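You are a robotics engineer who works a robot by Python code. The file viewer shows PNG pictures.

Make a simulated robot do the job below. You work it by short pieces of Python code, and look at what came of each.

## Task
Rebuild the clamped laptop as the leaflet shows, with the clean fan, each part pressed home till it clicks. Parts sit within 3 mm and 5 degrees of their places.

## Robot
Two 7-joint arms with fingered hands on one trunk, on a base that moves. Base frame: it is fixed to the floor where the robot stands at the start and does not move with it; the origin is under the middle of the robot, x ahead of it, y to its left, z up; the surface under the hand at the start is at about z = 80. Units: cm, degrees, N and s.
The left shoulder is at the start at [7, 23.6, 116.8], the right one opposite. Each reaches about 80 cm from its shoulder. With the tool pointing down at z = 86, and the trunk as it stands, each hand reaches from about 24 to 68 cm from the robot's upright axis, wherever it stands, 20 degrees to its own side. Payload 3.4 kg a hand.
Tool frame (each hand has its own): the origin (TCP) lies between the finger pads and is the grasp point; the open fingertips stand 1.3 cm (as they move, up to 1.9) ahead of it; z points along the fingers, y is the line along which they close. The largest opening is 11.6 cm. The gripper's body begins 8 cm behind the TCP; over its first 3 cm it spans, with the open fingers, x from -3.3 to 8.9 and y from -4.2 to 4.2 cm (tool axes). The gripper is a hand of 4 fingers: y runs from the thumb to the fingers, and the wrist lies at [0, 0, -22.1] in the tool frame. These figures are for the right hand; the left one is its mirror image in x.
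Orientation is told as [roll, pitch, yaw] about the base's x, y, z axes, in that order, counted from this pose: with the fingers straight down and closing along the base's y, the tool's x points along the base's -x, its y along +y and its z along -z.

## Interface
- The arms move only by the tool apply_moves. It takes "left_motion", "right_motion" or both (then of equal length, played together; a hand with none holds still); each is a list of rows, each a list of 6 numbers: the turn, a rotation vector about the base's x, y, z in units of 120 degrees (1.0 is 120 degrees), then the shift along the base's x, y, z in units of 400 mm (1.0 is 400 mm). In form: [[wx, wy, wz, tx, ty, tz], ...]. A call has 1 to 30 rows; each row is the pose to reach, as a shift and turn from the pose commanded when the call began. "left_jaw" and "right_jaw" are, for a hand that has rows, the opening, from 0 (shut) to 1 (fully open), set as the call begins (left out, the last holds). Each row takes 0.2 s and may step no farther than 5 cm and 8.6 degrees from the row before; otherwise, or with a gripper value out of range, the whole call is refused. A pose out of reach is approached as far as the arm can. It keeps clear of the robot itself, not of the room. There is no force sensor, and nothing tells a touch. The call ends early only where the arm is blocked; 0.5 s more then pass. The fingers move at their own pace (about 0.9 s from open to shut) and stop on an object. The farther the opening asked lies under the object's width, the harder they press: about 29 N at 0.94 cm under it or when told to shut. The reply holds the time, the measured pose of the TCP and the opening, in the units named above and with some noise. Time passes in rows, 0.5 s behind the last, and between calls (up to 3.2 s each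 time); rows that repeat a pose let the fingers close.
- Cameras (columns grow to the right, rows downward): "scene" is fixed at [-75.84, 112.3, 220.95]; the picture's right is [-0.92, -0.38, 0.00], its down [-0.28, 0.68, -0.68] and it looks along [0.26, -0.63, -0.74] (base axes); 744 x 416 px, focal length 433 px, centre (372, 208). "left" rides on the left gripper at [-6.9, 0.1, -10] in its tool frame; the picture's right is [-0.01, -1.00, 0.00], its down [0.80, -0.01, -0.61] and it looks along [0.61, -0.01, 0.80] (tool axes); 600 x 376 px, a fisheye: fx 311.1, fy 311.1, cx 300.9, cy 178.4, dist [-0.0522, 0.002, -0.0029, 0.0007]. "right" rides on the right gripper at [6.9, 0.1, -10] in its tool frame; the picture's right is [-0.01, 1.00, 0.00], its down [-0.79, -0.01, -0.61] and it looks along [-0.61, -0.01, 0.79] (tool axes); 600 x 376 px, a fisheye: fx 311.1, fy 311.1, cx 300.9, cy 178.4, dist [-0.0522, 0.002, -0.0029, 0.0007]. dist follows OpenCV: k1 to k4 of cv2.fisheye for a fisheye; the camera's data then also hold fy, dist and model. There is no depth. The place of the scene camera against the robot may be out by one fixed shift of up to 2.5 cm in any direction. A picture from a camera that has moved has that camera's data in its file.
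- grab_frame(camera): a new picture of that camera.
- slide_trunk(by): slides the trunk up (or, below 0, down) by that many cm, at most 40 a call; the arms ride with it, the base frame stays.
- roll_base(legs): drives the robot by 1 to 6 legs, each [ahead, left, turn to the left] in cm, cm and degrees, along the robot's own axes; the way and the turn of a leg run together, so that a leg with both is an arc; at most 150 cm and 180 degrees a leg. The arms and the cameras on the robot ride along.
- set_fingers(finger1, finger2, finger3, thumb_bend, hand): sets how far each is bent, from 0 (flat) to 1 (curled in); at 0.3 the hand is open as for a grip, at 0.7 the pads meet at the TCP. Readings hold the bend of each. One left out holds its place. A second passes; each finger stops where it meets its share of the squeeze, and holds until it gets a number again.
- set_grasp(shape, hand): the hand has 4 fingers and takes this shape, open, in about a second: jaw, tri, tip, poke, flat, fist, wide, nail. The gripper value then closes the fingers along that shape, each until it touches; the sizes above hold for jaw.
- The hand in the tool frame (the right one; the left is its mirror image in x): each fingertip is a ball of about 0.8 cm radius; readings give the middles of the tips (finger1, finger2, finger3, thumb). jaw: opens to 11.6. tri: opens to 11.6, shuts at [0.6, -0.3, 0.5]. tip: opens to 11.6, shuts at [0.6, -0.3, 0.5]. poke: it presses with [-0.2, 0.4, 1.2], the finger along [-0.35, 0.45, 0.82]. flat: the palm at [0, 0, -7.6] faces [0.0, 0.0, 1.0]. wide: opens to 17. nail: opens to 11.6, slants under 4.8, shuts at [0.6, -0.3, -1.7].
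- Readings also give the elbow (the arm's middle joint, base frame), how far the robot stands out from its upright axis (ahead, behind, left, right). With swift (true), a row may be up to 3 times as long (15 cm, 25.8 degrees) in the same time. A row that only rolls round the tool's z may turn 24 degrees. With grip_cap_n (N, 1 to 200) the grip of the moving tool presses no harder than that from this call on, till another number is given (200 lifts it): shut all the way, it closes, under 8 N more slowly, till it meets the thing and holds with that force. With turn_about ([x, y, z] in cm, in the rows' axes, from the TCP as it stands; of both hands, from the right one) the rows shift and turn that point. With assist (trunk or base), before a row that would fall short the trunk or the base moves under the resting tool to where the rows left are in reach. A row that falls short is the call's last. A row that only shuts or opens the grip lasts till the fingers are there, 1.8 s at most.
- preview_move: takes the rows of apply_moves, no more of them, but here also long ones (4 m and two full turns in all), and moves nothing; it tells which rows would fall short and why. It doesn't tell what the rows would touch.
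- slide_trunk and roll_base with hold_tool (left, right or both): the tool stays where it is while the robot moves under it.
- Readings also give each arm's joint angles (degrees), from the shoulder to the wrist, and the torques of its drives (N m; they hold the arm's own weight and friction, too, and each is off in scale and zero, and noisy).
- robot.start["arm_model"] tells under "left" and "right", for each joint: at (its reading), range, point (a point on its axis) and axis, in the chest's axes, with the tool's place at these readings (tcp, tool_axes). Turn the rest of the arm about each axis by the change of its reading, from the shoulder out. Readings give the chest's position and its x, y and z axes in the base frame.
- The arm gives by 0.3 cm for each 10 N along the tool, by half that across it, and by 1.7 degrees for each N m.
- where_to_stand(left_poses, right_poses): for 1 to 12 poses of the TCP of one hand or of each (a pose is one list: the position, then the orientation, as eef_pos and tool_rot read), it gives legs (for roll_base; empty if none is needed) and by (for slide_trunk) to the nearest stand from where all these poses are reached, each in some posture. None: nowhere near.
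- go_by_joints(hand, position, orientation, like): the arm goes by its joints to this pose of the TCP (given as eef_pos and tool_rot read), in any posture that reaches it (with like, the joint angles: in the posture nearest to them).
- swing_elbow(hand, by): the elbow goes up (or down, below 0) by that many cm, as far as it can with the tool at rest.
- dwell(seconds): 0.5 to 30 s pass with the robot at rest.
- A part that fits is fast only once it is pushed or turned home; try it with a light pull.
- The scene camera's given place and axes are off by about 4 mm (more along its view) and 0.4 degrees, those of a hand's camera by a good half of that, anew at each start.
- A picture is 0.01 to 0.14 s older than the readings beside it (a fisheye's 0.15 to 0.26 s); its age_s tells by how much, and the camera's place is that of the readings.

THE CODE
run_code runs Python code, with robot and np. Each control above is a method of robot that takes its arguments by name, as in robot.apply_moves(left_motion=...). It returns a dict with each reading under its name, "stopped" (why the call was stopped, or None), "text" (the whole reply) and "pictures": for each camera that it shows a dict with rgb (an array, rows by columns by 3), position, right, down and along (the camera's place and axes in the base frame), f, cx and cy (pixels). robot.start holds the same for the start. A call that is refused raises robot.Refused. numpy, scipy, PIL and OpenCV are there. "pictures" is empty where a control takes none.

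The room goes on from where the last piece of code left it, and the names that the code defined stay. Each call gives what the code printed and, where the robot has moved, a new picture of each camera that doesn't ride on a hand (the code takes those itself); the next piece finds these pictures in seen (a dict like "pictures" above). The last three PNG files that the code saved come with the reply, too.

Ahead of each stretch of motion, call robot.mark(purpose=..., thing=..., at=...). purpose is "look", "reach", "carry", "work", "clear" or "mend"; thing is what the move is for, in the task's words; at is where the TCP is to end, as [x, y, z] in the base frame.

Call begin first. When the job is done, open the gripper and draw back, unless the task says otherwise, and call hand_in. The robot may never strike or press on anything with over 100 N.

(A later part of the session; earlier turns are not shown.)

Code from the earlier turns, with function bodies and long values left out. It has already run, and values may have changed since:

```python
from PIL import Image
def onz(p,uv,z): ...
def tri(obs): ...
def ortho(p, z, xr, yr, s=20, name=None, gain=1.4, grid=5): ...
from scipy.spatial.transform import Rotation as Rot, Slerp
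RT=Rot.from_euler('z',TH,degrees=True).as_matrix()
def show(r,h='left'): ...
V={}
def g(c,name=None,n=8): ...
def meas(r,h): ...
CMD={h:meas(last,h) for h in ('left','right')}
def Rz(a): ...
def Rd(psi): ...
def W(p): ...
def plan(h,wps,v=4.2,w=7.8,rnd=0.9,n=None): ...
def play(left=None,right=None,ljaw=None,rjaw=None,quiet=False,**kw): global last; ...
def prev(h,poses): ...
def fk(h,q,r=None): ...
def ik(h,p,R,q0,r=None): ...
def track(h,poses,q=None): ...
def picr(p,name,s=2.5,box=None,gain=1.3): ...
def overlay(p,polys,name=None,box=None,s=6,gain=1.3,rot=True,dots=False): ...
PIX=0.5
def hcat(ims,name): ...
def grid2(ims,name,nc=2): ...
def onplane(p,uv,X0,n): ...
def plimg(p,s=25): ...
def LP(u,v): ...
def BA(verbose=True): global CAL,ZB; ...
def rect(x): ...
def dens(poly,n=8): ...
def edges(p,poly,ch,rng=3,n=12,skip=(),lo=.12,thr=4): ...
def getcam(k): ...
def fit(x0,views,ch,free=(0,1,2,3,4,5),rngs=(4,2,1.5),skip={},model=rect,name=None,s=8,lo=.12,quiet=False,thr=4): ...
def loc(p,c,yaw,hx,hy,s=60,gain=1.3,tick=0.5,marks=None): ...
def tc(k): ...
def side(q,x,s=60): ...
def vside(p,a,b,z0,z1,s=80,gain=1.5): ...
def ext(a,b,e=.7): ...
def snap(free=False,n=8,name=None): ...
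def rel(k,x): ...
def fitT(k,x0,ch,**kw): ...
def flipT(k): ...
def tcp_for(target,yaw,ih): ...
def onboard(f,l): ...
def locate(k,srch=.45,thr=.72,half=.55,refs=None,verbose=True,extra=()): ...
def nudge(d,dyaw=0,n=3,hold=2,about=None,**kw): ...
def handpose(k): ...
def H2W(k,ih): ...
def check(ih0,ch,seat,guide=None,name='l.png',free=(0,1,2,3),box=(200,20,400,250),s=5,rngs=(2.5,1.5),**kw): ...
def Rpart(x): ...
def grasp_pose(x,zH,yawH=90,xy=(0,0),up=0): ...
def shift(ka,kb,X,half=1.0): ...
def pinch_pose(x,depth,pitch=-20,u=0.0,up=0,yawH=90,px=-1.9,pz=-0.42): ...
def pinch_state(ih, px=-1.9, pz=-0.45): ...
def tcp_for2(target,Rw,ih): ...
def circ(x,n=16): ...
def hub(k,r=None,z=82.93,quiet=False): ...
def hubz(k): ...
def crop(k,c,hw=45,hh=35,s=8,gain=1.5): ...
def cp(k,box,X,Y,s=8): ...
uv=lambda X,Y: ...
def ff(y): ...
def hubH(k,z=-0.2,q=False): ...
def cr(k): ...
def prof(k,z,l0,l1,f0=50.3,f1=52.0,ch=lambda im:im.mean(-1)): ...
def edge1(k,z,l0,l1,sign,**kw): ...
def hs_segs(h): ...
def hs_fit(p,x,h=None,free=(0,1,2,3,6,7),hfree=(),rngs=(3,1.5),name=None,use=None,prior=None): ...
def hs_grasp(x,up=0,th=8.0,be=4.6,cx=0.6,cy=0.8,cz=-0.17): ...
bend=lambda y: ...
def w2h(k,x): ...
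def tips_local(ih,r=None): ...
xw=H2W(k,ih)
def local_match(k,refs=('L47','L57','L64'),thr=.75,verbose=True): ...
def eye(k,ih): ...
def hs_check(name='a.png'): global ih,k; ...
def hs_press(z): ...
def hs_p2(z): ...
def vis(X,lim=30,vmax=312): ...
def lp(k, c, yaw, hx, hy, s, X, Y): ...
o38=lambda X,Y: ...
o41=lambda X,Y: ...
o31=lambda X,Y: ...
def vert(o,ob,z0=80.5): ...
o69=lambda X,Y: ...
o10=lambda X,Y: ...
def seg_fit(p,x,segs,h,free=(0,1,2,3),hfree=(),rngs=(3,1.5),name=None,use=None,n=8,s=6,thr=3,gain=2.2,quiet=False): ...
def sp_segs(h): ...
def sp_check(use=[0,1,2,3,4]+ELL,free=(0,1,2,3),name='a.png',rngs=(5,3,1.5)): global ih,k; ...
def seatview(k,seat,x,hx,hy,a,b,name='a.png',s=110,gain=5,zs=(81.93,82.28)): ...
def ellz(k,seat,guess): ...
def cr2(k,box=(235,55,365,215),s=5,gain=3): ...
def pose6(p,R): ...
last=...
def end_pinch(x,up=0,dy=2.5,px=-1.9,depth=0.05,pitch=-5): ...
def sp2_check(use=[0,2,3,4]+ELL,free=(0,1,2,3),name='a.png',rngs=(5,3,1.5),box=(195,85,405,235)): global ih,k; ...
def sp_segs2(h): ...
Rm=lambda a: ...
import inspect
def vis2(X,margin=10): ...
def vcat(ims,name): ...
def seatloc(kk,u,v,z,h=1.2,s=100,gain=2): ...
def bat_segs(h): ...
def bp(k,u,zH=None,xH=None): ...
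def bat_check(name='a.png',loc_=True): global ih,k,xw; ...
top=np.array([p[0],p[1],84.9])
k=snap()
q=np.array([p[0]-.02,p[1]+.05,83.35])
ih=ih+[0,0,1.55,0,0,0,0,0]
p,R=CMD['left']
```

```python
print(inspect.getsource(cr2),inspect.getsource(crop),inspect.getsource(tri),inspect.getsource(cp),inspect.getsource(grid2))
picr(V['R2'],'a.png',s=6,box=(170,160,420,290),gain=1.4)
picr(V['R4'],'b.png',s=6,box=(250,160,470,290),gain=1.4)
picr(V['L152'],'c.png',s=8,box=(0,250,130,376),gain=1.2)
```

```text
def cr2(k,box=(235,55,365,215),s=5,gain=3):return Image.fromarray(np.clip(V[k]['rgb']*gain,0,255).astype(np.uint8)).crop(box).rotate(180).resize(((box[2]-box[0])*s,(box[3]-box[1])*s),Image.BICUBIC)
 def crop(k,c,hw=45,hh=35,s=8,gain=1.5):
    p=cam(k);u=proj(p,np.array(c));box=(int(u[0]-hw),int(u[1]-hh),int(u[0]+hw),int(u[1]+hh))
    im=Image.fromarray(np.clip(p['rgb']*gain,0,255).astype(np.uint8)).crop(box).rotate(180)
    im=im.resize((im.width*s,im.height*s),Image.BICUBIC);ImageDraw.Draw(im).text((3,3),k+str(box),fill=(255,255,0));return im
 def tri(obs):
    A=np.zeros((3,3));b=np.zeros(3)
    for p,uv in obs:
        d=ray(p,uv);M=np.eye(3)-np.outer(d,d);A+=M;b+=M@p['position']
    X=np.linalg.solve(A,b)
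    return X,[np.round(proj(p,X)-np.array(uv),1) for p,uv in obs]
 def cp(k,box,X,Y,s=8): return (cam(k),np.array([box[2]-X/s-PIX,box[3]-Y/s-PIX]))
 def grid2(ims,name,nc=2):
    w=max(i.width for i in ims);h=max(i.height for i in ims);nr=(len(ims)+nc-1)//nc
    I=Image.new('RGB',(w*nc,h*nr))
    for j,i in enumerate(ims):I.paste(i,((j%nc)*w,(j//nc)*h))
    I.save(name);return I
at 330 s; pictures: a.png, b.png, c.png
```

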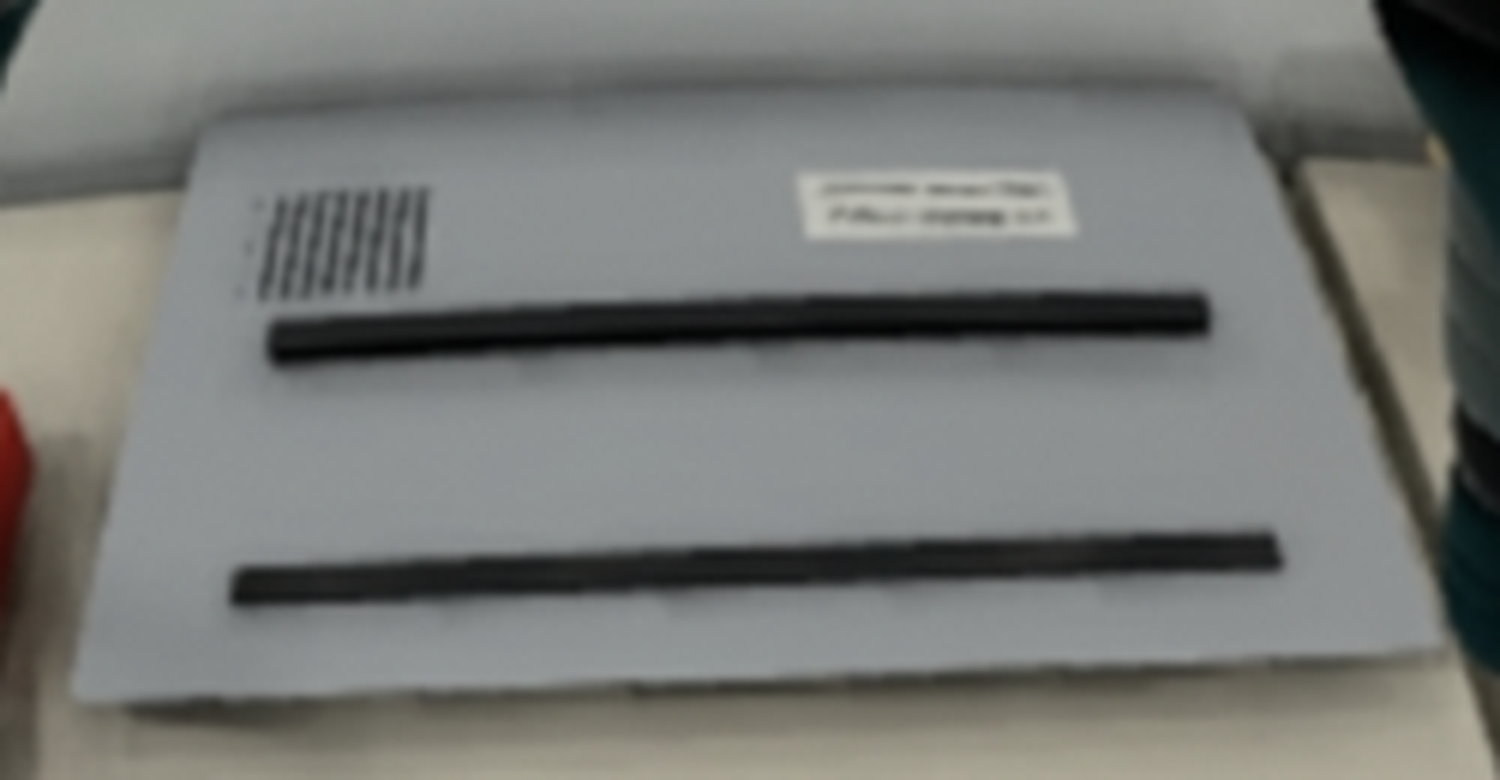

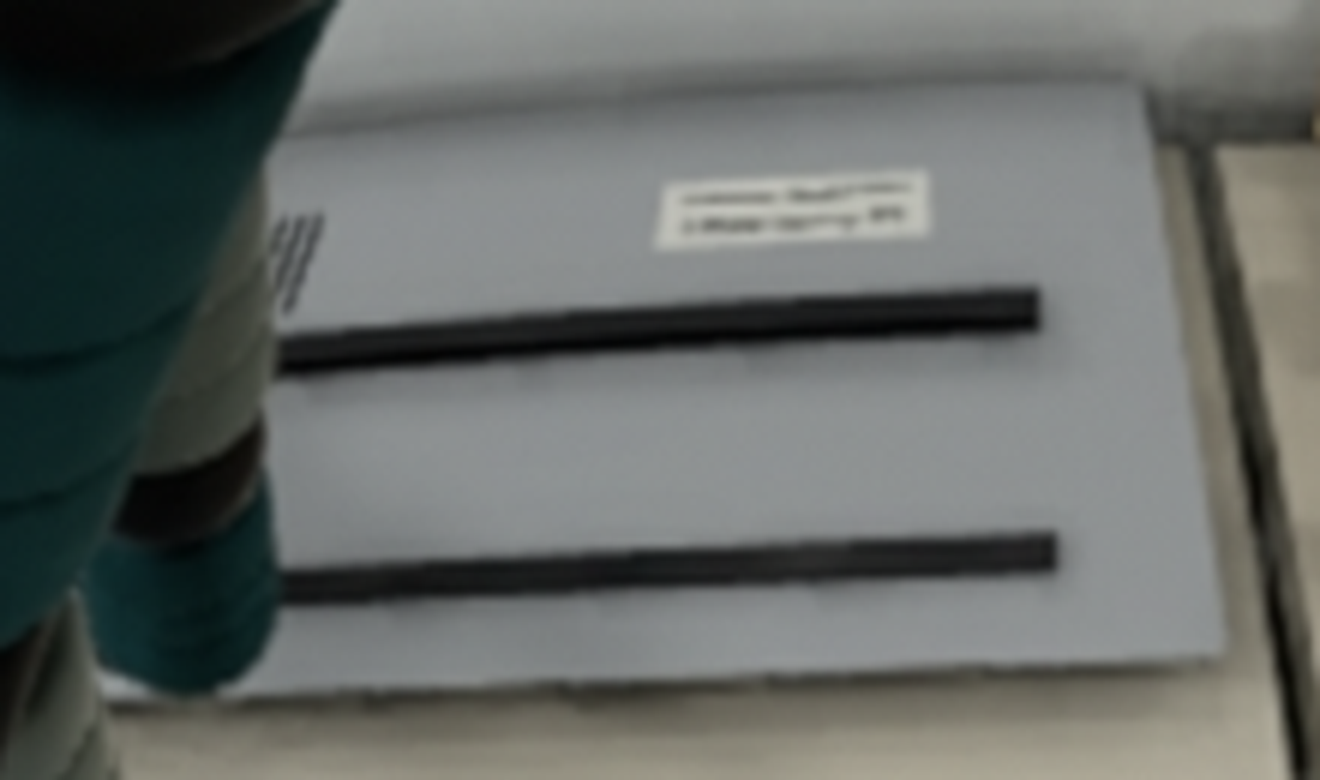

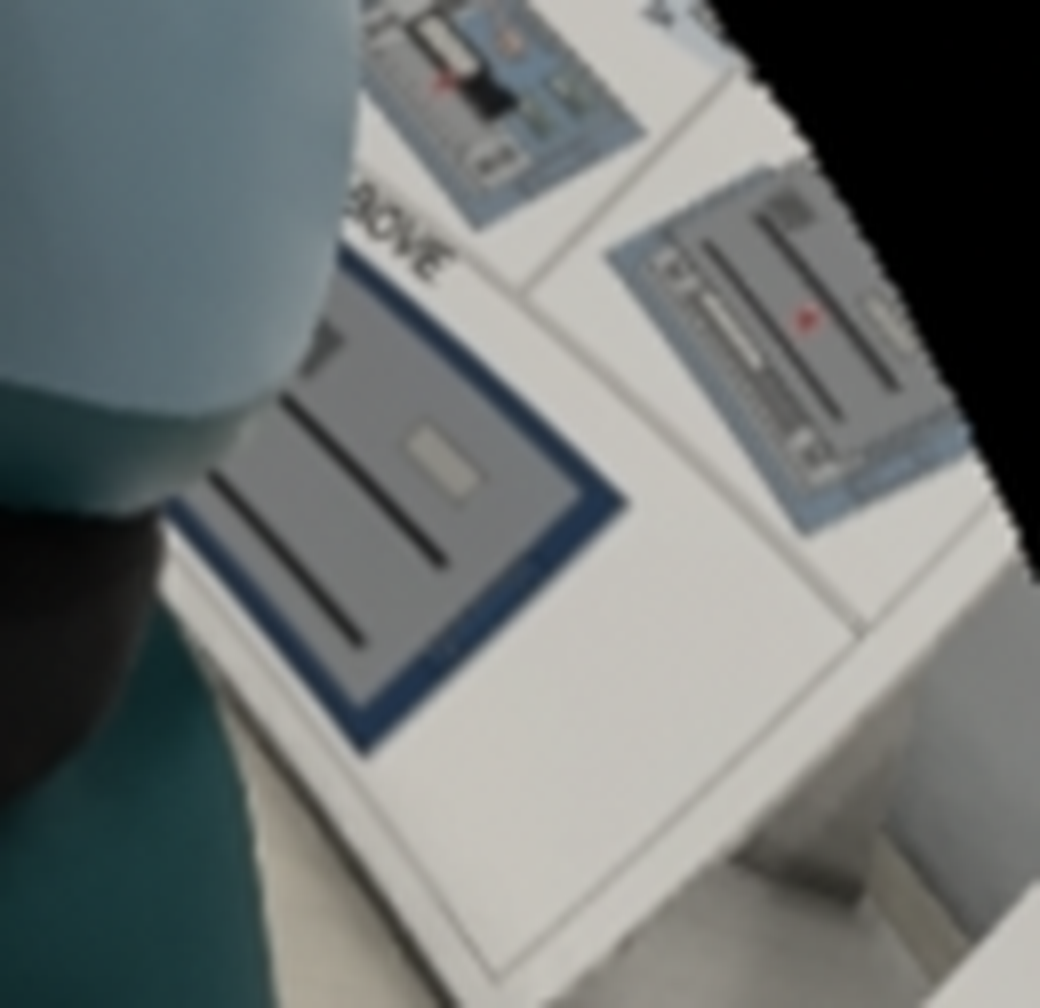

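```python
def cq(k,box,X,Y,s=6): return (V[k],np.array([box[2]-X/s-PIX,box[3]-Y/s-PIX]))
b2=(170,160,420,290);b4=(250,160,470,290)
pairs={'near-right corner':((1445,650),(1226,657)),'far-right corner':((1232,90),(1142,85)),'label nr':((1078,234),(930,236)),'label nl':((806,238),(655,250)),'label fl':((797,174),(666,184)),'label fr':((1062,171),(929,171)),
'strip far top-right':((1207,294),(1040,288)),'strip far bottom-right':((1210,335),(1040,330)),'strip near top-right':((1275,531),(1056,532)),'strip near bottom-right':((1283,569),(1057,571)),'grille fr':((430,187),(322,213)),'grille nr':((415,290),(290,311))}
for n,(a,b) in pairs.items():
    X,e=tri([cq('R2',b2,*a),cq('R4',b4,*b)]);print(n,np.round(X,2),e)
for z in (80.5,81,81.5):
    print(z,[np.round(onz(*cq('R2',b2,*a),z),2).tolist() for a in ((72,698),(1445,650),(1232,90),(205,122))])
picr(V['R1'],'a.png',s=6,box=(30,110,250,260),gain=1.4)
im=Image.fromarray(seen['scene']['rgb']).crop((135,60,255,170)).resize((1200,1100),Image.BICUBIC);im=im.point(lambda v:min(255,v*1.7));im.save('b.png')
```

```text
near-right corner [ 71.62 -66.2   81.38] [array([-0. , -0.3]), array([0. , 0.3])]
far-right corner [ 95.82 -65.71  80.87] [array([-0. , -0.8]), array([0. , 0.8])]
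label nr [ 87.5  -58.96  81.12] [array([-0. , -0.4]), array([0. , 0.4])]
label nl [ 87.21 -50.82  81.09] [array([-0. , -0.2]), array([0. , 0.2])]
label fl [ 90.58 -50.71  80.93] [array([-0., -0.]), array([0. , 0.1])]
label fr [ 90.38 -58.88  81.32] [array([-0. , -0.3]), array([0. , 0.3])]
strip far top-right [ 83.99 -62.09  82.01] [array([-0. , -0.1]), array([0. , 0.1])]
strip far bottom-right [ 82.91 -62.07  81.41] [array([-0. , -0.1]), array([0. , 0.1])]
strip near top-right [ 75.32 -62.3   81.64] [array([-0. , -0.1]), array([0. , 0.1])]
strip near bottom-right [ 74.15 -62.29  81.53] [array([-0. , -0.1]), array([0. , 0.1])]
grille fr [ 89.73 -39.56  81.33] [array([ 0., -0.]), array([0. , 0.1])]
grille nr [ 85.53 -39.5   80.85] [array([0. , 0.2]), array([ 0. , -0.2])]
80.5 [[71.22, -32.12, 80.5], [72.36, -66.68, 80.5], [96.63, -65.96, 80.5], [95.07, -31.21, 80.5]]
81 [[70.85, -32.34, 81.0], [71.97, -66.42, 81.0], [95.9, -65.7, 81.0], [94.37, -31.45, 81.0]]
81.5 [[70.48, -32.56, 81.5], [71.58, -66.15, 81.5], [95.18, -65.45, 81.5], [93.66, -31.68, 81.5]]
at 330 s; pictures: a.png, b.png
```

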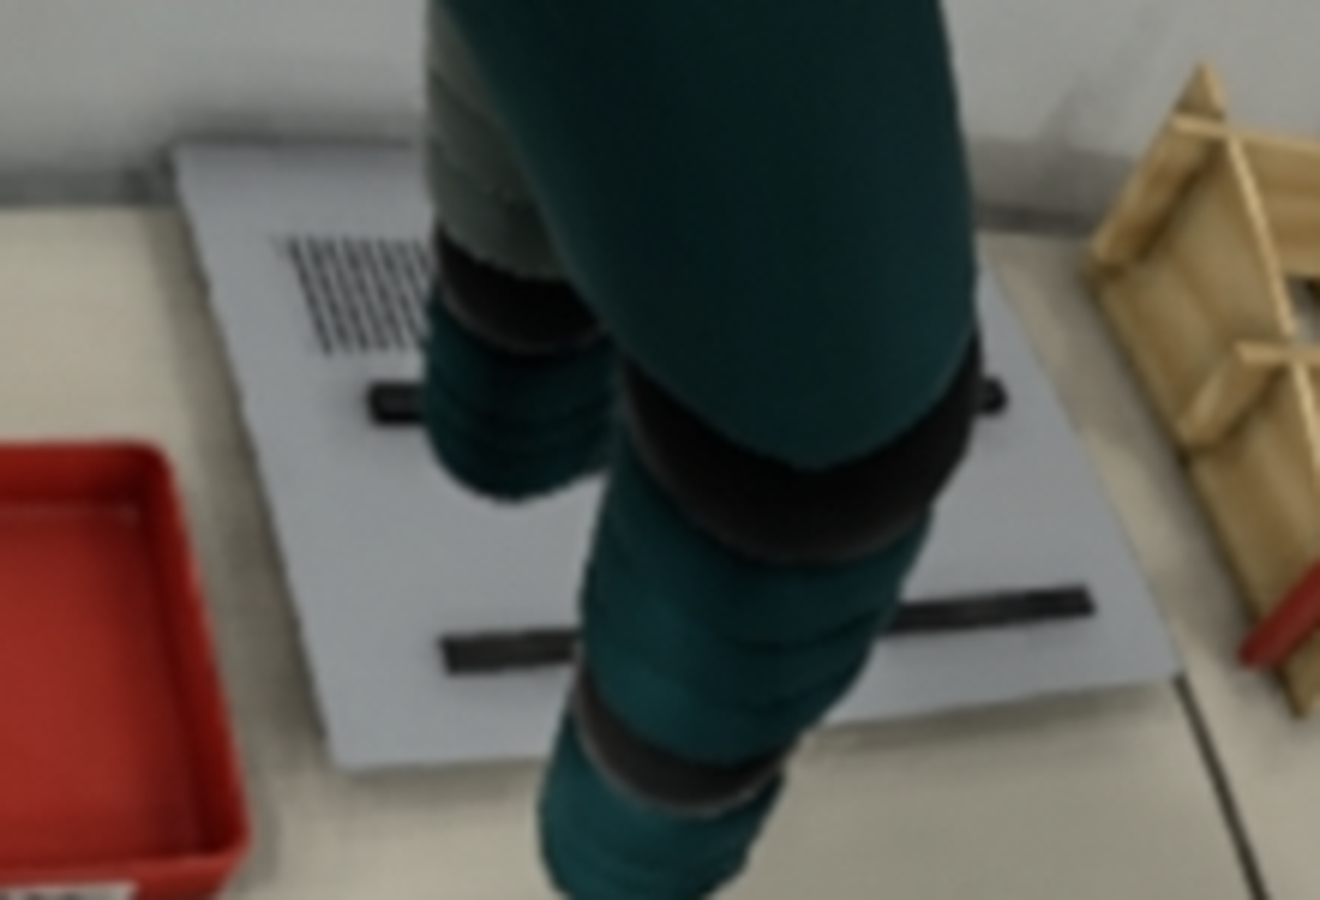

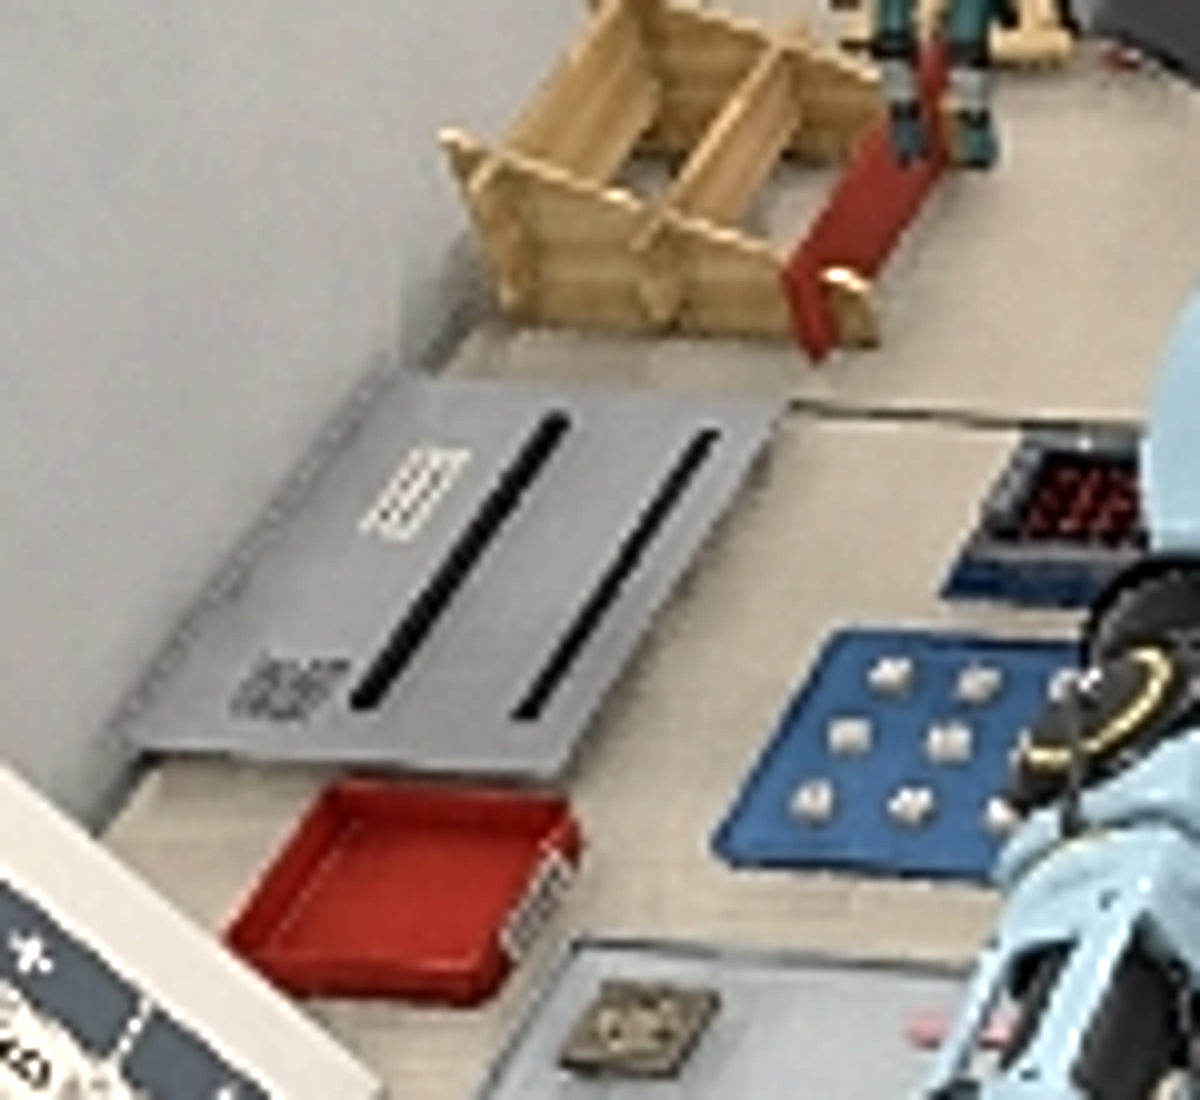

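```python
print(last['text'][:2500])
AM=robot.start['arm_model']
print([j['range'] for j in AM['left']['joints']] if 'joints' in AM['left'] else AM['left'])
cp_=np.array([83.3,-49,82.5]);lp_=np.array([46.8,44,85])
for h in ('left','right'):
    for psi in (92,-88):
        for nm,pp in (('pick',cp_),('place',lp_)):
            r=robot.where_to_stand(**{h+'_poses':[pose6(pp,Rd(psi)),pose6(pp+[0,0,8],Rd(psi))]})
            print(h,psi,nm,r.get('legs'),r.get('by'))
```

```text
t: 329.8
left_eef_pos: [28.59, 51.98, 83.34]
left_tool_rot: [-0.3, 0.0, -73.6]
left_width: 5.63
left_shape: jaw
left_bend: [0.51, 0.51, 0.51, 0.5]
left_fingertips: [[-1.84, 3.6, 0.53], [1.8, 3.67, 0.5], [1.88, -3.55, 0.52], [-1.92, -3.6, 0.44]]
left_joint angles: [66.1, 102.3, -91.3, 89.5, 95.6, -65.6, -12.0]
left_joint torques: [4.19, 3.93, 3.7, -0.4, 0.11, -0.01, -0.01]
left_elbow: [5.7, 36.08, 118.03]
right_eef_pos: [65.16, -46.59, 106.05]
right_tool_rot: [0.3, 0.2, 14.0]
right_width: 11.6
right_shape: jaw
right_bend: [0.3, 0.3, 0.3, 0.3]
right_fingertips: [[1.94, 6.63, 0.46], [-1.98, 6.67, 0.43], [-1.87, -6.55, 0.52], [1.97, -6.65, 0.49]]
right_joint angles: [100.6, 82.2, -81.6, 99.4, 94.9, -108.4, -71.4]
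right_joint torques: [8.33, -2.48, 6.31, -0.34, -0.11, -0.03, 0.07]
right_elbow: [39.17, -59.68, 118.49]
left joints allow a turn about the tool's z of: [160.0, -180.0]
trunk travel left (down, up): [-67.6, 26.4]
robot x, y, heading: [14.21, -14.3, 14.3]
stands out: [46.2, 26.3, 64.8, 56.1]
chest position: [14.11, -14.1, 116.71]
chest axes: [[0.9691, 0.2467, -0.0015], [-0.2467, 0.9691, -0.0004], [0.0014, 0.0007, 1.0]]
{'at': [81.61, 63.51, -56.14, 116.05, 98.57, -115.16, 143.37], 'range': [[-66.0, 170.0], [-23.0, 147.0], [-147.0, 147.0], [2.0, 144.0], [-164.0, 164.0], [-115.0, 115.0], [-172.0, 172.0]], 'point': [[6.68, 16.85, 0.04], [6.68, 23.54, 0.04], [10.3, 30.88, -0.48], [21.09, 46.96, -0.42], [28.48, 41.74, 4.13], [39.6, 26.76, 12.95], [39.62, 26.76, 7.45]], 'axis': [[0.0, -1.0, -0.0006], [0.1432, -0.0006, 0.9897], [-0.4414, -0.8951, 0.0634], [0.3746, -0.248, -0.8934], [-0.5386, 0.7261, -0.4274], [-0.802, -0.5972, -0.0038], [-0.0045, -0.0003, 1.0]], 'slides': [False, False, False, False, False, False, False], 'tcp': [39.7, 26.77, -9.19], 'tool_axes': [[-1.0, -0.0007, -0.0045], [-0.0007, 1.0, 0.0003], [0.0045, 0.0003, -1.0]]}
left 92 pick [[7.5, -22.5, 0.0], [0.0, 0.0, -60.0]] 0.0
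left 92 place [[0.0, 7.5, 0.0]] 0.0
left -88 pick [[7.5, -22.5, 0.0], [0.0, 0.0, -60.0]] 0.0
left -88 place [[0.0, 7.5, 0.0]] 0.0
right 92 pick [[22.5, 0.0, 0.0]] 0.0
right 92 place [[7.5, 45.0, 0.0]] 0.0
right -88 pick [[22.5, 0.0, 0.0]] 0.0
right -88 place [[15.0, 45.0, 0.0]] 0.0
at 330 s; pictures: scene
```

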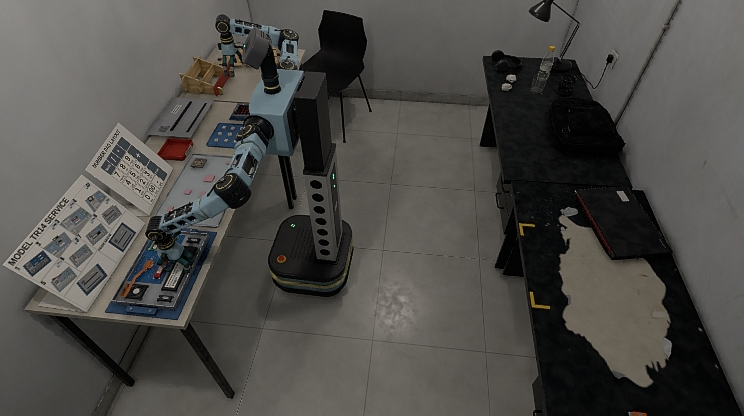

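```python
ps=g('scene','S3')
def box3(c,h,yaw=0):
    E=[]
    for s1 in(-1,1):
        for s2 in(-1,1):
            for ax in range(3):
                o=[a for a in range(3) if a!=ax];P=np.zeros((8,3));P[:,ax]=np.linspace(-1,1,8);P[:,o[0]]=s1;P[:,o[1]]=s2
                E.append(np.array(c)+(P*np.array(h))@Rz(yaw).T)
    return E
ax=RT.T@np.array([14.21,-14.3,0]);print(ax)
L=[np.array([[ax[0],ax[1],z] for z in np.linspace(0,130,9)])]
L+=[np.array([[32,l,80] for l in np.linspace(-120,75,20)])]
L+=[np.array([[ax[0]+26*a,ax[1]+25*b,30] for a,b in ((1,1),(1,-1),(-1,-1),(-1,1),(1,1))])]
L+=[np.array([[ax[0]-10,ax[1],z] for z in np.linspace(30,130,9)])]
overlay(ps,L,'a.png',box=(120,0,400,416),s=3.2,gain=1.8,rot=False)
print('leg foot near-right',np.round(onz(ps,np.array([293,208.]),0),1),'left near',np.round(onz(ps,np.array([231,396.]),0),1),'left far',np.round(onz(ps,np.array([131,384.]),0),1))
```

```text
[ 10.32841916 -17.31293902   0.        ]
leg foot near-right [ 37.6 -65.8   0. ] left near [33.9 61.6  0. ] left far [86.  63.4  0. ]
at 330 s; pictures: a.png
```

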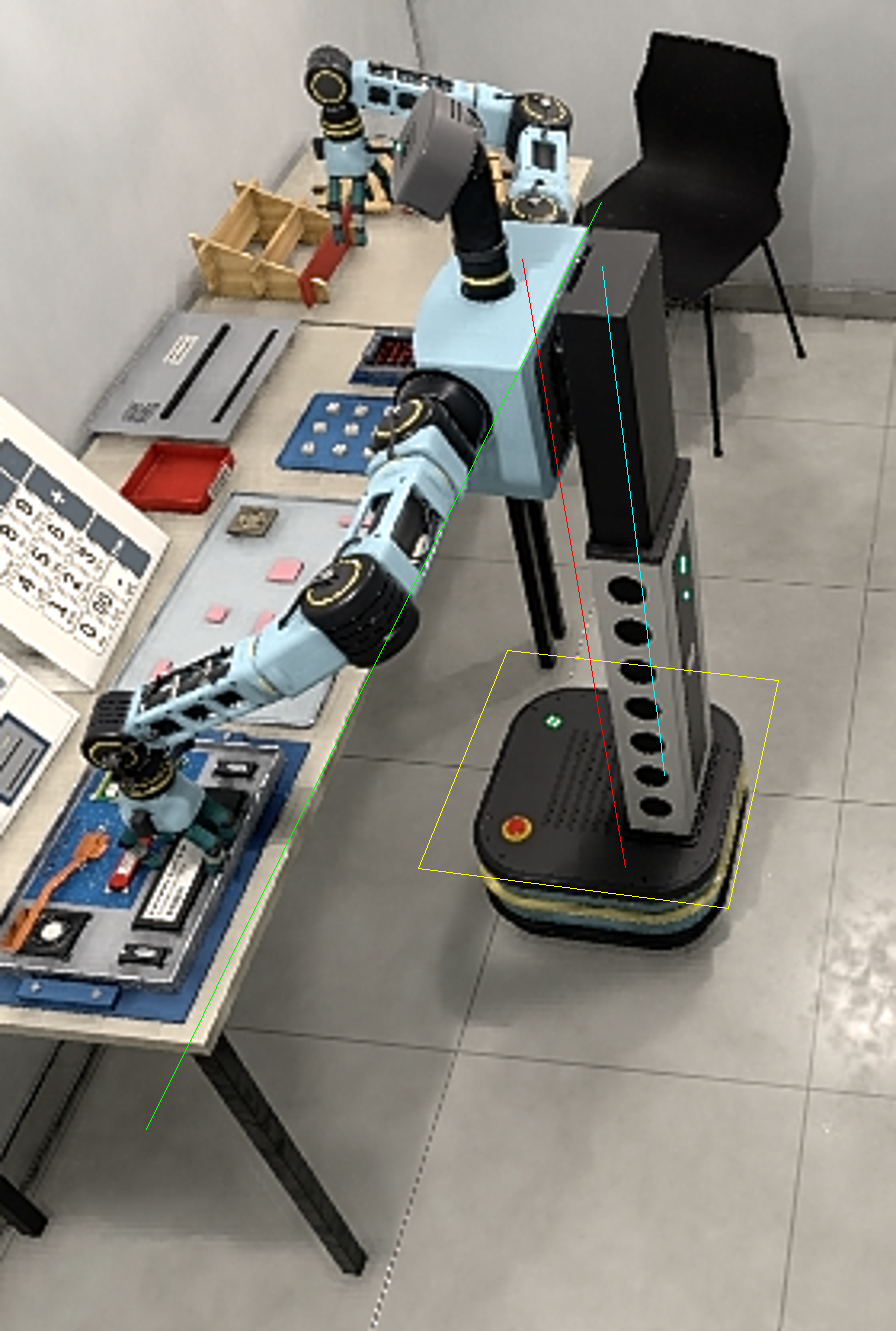

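```python
def stand(f,l,hd=0,z=116.7):
    return {'chest position':RT@np.array([f,l,z]),'chest axes':(RT@Rz(hd)).T}
q0=np.array(last['right_joint angles'])
def trk(h,poses,q,r):
    worst=0
    for p,R in poses:
        q,e=ik(h,p,R,q,r);worst=max(worst,e)
    return q,worst
def seg(p0,R0,p1,R1,n=10):
    rv=Rot.from_matrix(R1@R0.T).as_rotvec()
    return [(np.array(p0)*(1-t)+np.array(p1)*t,Rot.from_rotvec(rv*t).as_matrix()@R0) for t in np.linspace(0,1,n)]
for psi in (-88,92):
  for f,l in ((22,-17.3),(24,-17.3),(26,-17.3),(28,-17.3),(26,-22)):
    r=stand(f,l);p0=CMD['right'][0]+[f-10.3,l+17.3,0]
    q,e=trk('right',seg(p0,CMD['right'][1],cp_,Rd(psi)),q0,r);print(psi,'pick',f,l,np.round(q),round(e,2))
  for f,l,hd in ((8,30,0),(12,30,0),(6,34,0),(12,22,15),(10,20,25)):
    r=stand(f,l,hd);p0=np.array([f,l,0])+Rz(hd)@np.array([40,-20,92])
    qq,e=trk('right',seg(cp_,Rd(psi),[66,-37,92],Rd(psi)),q,stand(26,-22))
    qq,e=trk('right',seg(p0,Rd(psi+hd),lp_,Rd(psi)),qq,r);print(psi,'place',f,l,hd,np.round(qq),round(e,2),np.round(fk('right',qq,r)[2][3]))
```

```text
-88 pick 22 -17.3 [ 78.  28. -91.  37.  88. -78.   8.] 0.0
-88 pick 24 -17.3 [ 78.  35. -91.  51.  87. -77.  14.] 0.0
-88 pick 26 -17.3 [ 78.  41. -92.  61.  87. -77.  19.] 0.0
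-88 pick 28 -17.3 [ 78.  46. -93.  69.  86. -76.  22.] 0.0
-88 pick 26 -22 [ 78.  37. -92.  63.  85. -77.  25.] 0.0
-88 place 8 30 0 [ 77. -11. -95.  71.  79. -84.  81.] 0.0 [ 40.  14. 111.]
-88 place 12 30 0 [ 77. -10. -95.  80.  78. -85.  89.] 0.0 [ 44.  14. 110.]
-88 place 6 34 0 [ 78.  -3. -94.  77.  79. -84.  79.] 0.0 [ 39.  15. 111.]
-88 place 12 22 15 [ 77.  -7. -94.  74.  79. -84.  96.] 0.0 [ 48.  14. 111.]
-88 place 10 20 25 [ 78.   3. -93.  78.  79. -84.  99.] 0.0 [ 50.  14. 111.]
92 pick 22 -17.3 [  78.   28.  -92.   38.   90.  -77. -172.] 0.04
92 pick 24 -17.3 [  78.   35.  -92.   51.   88.  -77. -166.] 0.0
92 pick 26 -17.3 [  78.   41.  -93.   61.   87.  -76. -161.] 0.0
92 pick 28 -17.3 [  78.   46.  -93.   69.   86.  -76. -158.] 0.0
92 pick 26 -22 [  78.   37.  -93.   63.   86.  -77. -155.] 0.0
92 place 8 30 0 [ 78. -11. -95.  71.  80. -84. -99.] 0.0 [ 40.  14. 111.]
92 place 12 30 0 [ 77. -10. -96.  80.  78. -84. -91.] 0.0 [ 44.  14. 111.]
92 place 6 34 0 [  78.   -3.  -95.   77.   80.  -83. -101.] 0.0 [ 39.  15. 111.]
92 place 12 22 15 [ 78.  -7. -95.  74.  79. -84. -84.] 0.0 [ 48.  14. 111.]
92 place 10 20 25 [ 78.   3. -94.  78.  80. -84. -81.] 0.0 [ 50.  14. 111.]
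at 330 s; pictures: none, as the robot has not moved
```

```python
AX=np.array([10.33,-17.31,0]);HD=0.3
p,R=CMD['left']
pk=AX+np.array([41.7,25.8,94.5])
P=plan('left',[(p+[0,0,4],R,1.6),([43,33,93],Rd(240)),(pk,Rd(155))],w=8.2)
print(len(P),track('left',P));prev('left',P)
r=stand(17,-24,25)
q,e=trk('right',seg([73.2,-46,106],Rd(25),cp_,Rd(92)),q0,r);print(np.round(q),e,np.round(fk('right',q,r)[2][3]))
pts=seg(cp_,Rd(92),cp_+[0,0,7],Rd(92))+seg(cp_+[0,0,7],Rd(92),[56,-38,90],Rd(92))+seg([56,-38,90],Rd(92),[53.8,0,90],Rd(92))
for i in range(0,30,5):
    q,e=trk('right',pts[i:i+5],q,r);print(np.round(q),round(e,2),np.round(fk('right',q,r)[2][3]))
```

```text
19 (array([ 76.7,  64.8, -75.2, 116.7,  86.2, -95. , -64.3]), np.float64(0.0))
every row is in reach
left fingertips at the last pose, as now bent (base frame): [[45.9, 17.5, 93.9], [49.7, 16.8, 93.9], [51.0, 23.9, 93.9], [47.3, 24.6, 94.0]]
[  77.   65.  -94.   64.   92.  -73. -158.] 0.0003427785540082415 [ 56. -58. 113.]
[  80.   67.  -93.   67.   91.  -77. -157.] 0.0 [ 55. -59. 114.]
[  84.   68.  -92.   69.   91.  -83. -157.] 0.0 [ 55. -59. 115.]
[  84.   85.  -93.  108.   87.  -82. -133.] 0.0 [ 49. -65. 116.]
[  83.   92.  -94.  143.   81.  -83. -105.] 0.0 [ 46. -67. 116.]
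[ 83.  49. -92. 127.  82. -87. -79.] 0.0 [ 59. -51. 114.]
[ 83.   4. -91.  81.  84. -88. -80.] 0.0 [ 57. -30. 114.]
at 330 s; pictures: scene
```

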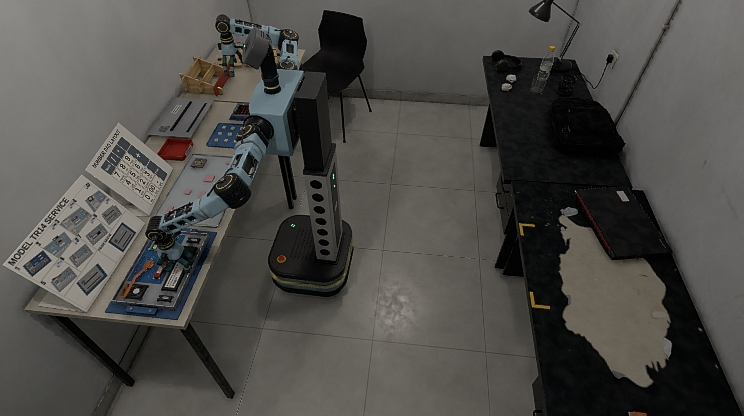

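```python
robot.mark(purpose="clear",thing="battery",at=W(pk))
P1=plan('left',[(p+[0,0,4],R,1.6),([45,31,95],Rd(255))],w=8.2)
play(left=P1+[P1[-1]])
k=snap(name='a.png');locate(k)
P2=plan('left',[(pk,Rd(155))],w=8.2)
play(left=P2)
```

```text
t 331.8 stopped None | posT [44.83 30.87 94.79] rpyT [  -0.2   -0.3 -104.9] w 5.57
  q [70.3, 101.7, -72.5, 112.3, 93.1, -87.0, -4.1] tq [6.5, 3.24, 4.25, -0.36, 0.14, 0.01, -0.13] tips [[-1.84, 3.6, 0.53], [1.8, 3.67, 0.5], [1.88, -3.55, 0.52], [-1.92, -3.6, 0.44]]
  err [-0.17 -0.13 -0.21] [-0.2  0.3  0.1]
L166 tcp [44.77 30.83 94.84] [  -0.2   -0.3 -104.9] -cmd [-0.23 -0.17 -0.16]
L166 located 117 inl 112 med 0.25 dv [-0.23  0.29 -0.05 -0.1   0.02  0.24] tcp-cmd [-0.46  0.12 -0.21]
t 335.1 stopped None | posT [52.04  8.33 94.44] rpyT [ -0.3  -0.2 155. ] w 5.57
  q [75.1, 64.9, -74.2, 117.7, 85.2, -95.0, -63.4] tq [13.45, 1.82, 4.29, 0.79, 0.1, 0.05, -0.06] tips [[-1.84, 3.6, 0.53], [1.8, 3.67, 0.5], [1.88, -3.55, 0.52], [-1.92, -3.6, 0.44]]
  err [ 0.01 -0.16 -0.06] [ 0.4  0.1 -0. ]
at 335 s; pictures: scene, a.png
```

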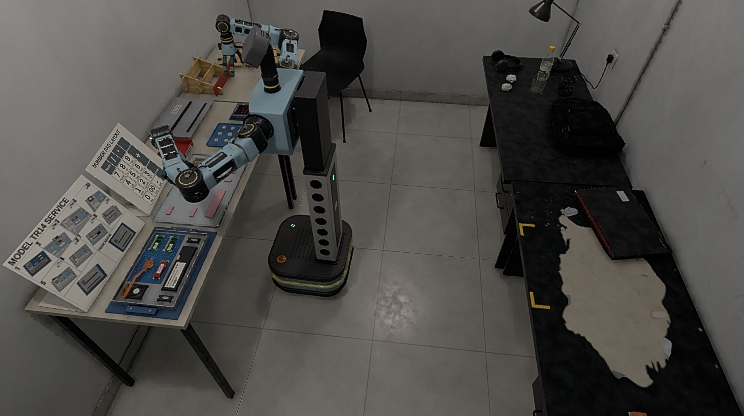

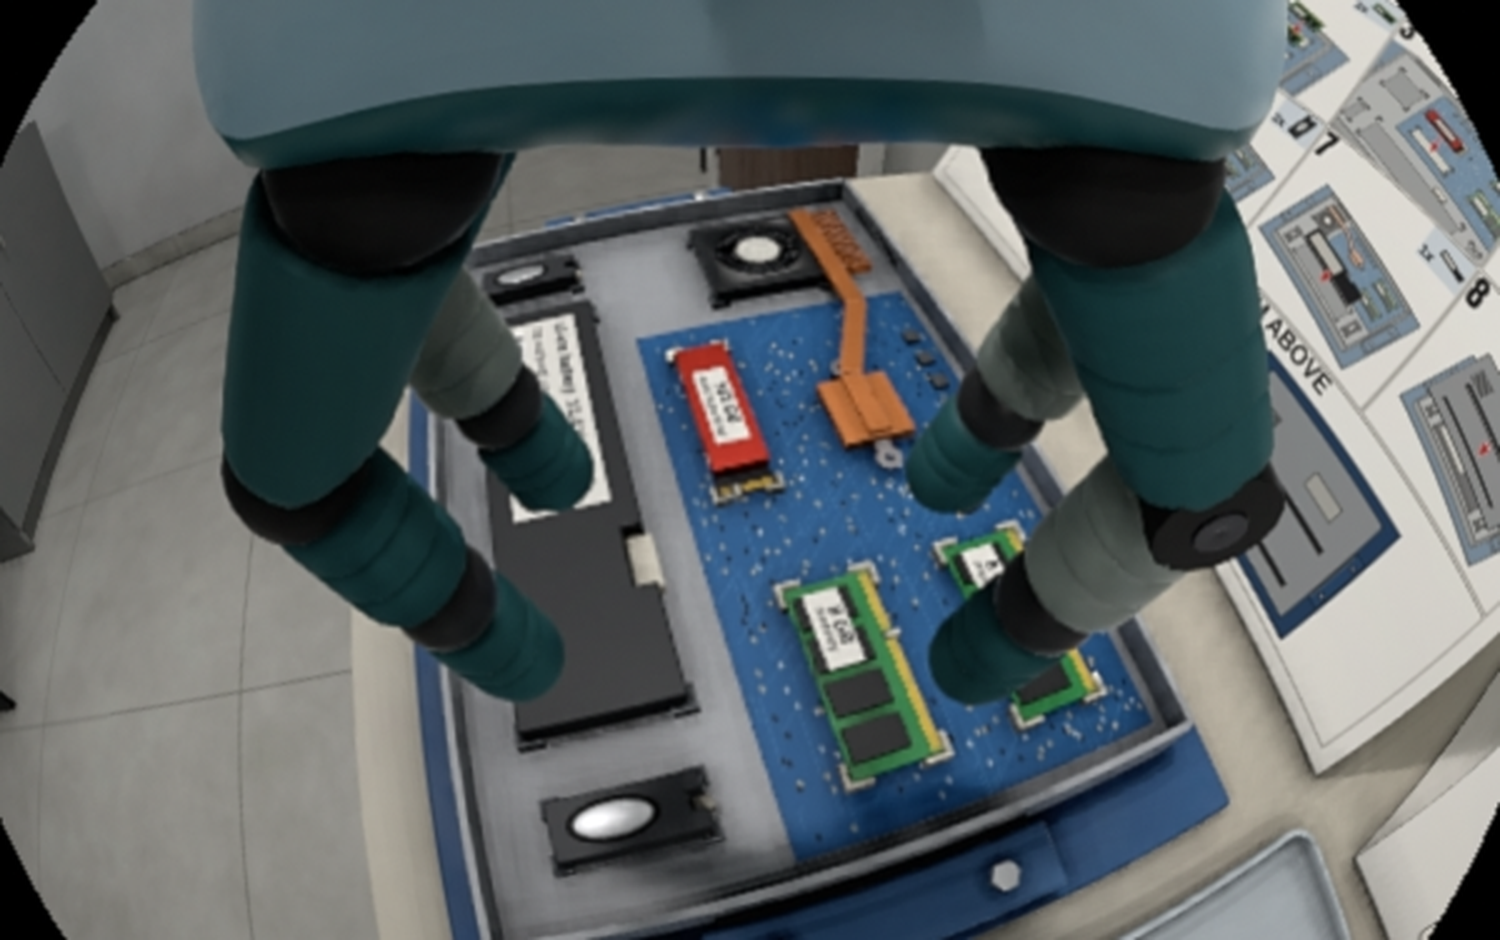

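```python
def baseT(r=None):
    r=r or last;b=r['robot x, y, heading'];return np.r_[(RT.T@np.array([b[0],b[1],0]))[:2],b[2]-14]
def leg_to(f,l,hd):
    b=baseT();th=hd-b[2];D=Rz(-b[2]-th/2)@np.array([f-b[0],l-b[1],0]);a=np.radians(th/2);s=np.sin(a)/a if abs(a)>1e-6 else 1
    return [float(D[0]/s),float(D[1]/s),float(th)]
print(baseT(),leg_to(17,-24,25))
robot.mark(purpose="reach",thing="cover",at=W([83.3,-49,82.5]))
last=robot.roll_base(legs=[leg_to(17,-24,25)])
for h in('left','right'):CMD[h]=meas(last,h);show(last,h)
print(baseT(),last['stopped'])
g('right','R5');picr(V['R5'],'a.png')
```

```text
[ 10.32599994 -17.32264198   0.3       ] [5.089004084955357, -8.038948507093798, 24.7]
t 336.8 stopped None | posT [45.19 15.81 94.43] rpyT [ -0.2   0.  178.2] w 5.57
  q [75.1, 65.0, -74.2, 117.8, 85.2, -94.9, -63.4] tq [12.18, 1.18, 4.22, 1.12, 0.0, 0.02, -0.05] tips [[-1.84, 3.6, 0.53], [1.8, 3.67, 0.5], [1.88, -3.55, 0.52], [-1.92, -3.6, 0.44]]
t 336.8 stopped None | posT [ 72.28 -47.92 106.05] rpyT [ 0.2  0.1 22.9] w 11.6
  q [99.8, 82.6, -81.2, 99.9, 94.8, -107.9, -71.4] tq [7.82, -2.27, 5.94, -0.48, -0.21, 0.09, 0.03] tips [[1.94, 6.63, 0.46], [-1.98, 6.67, 0.43], [-1.87, -6.55, 0.52], [1.97, -6.65, 0.49]]
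[ 16.67260104 -24.10962618  23.3       ] None
at 337 s; pictures: scene, a.png
```

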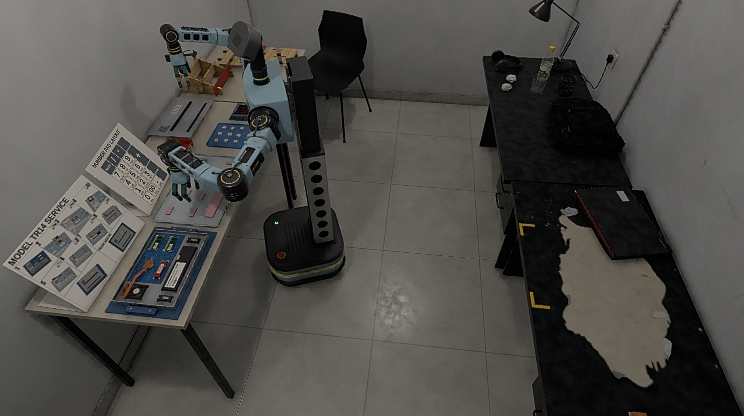

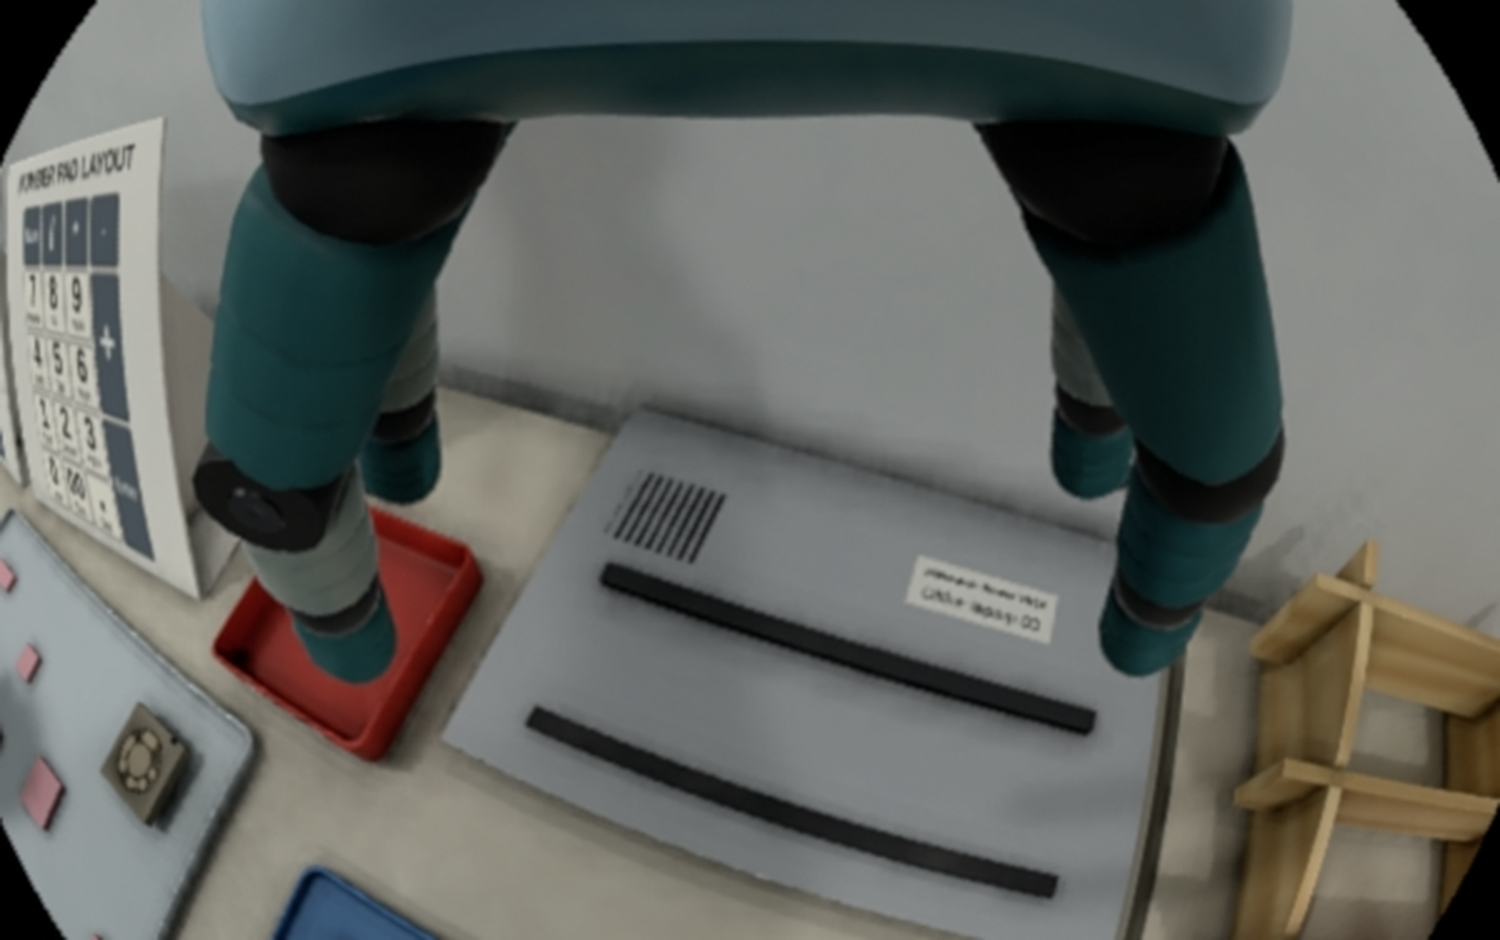

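```python
g('right','R5')
b5=(130,0,440,230)
picr(V['R5'],'a.png',s=5,box=b5,gain=1.5)
ortho(V['R5'],81.15,(68,98),(-69,-29),s=30,name='b.png',grid=5)
```

```text
at 337 s; pictures: a.png, b.png
```

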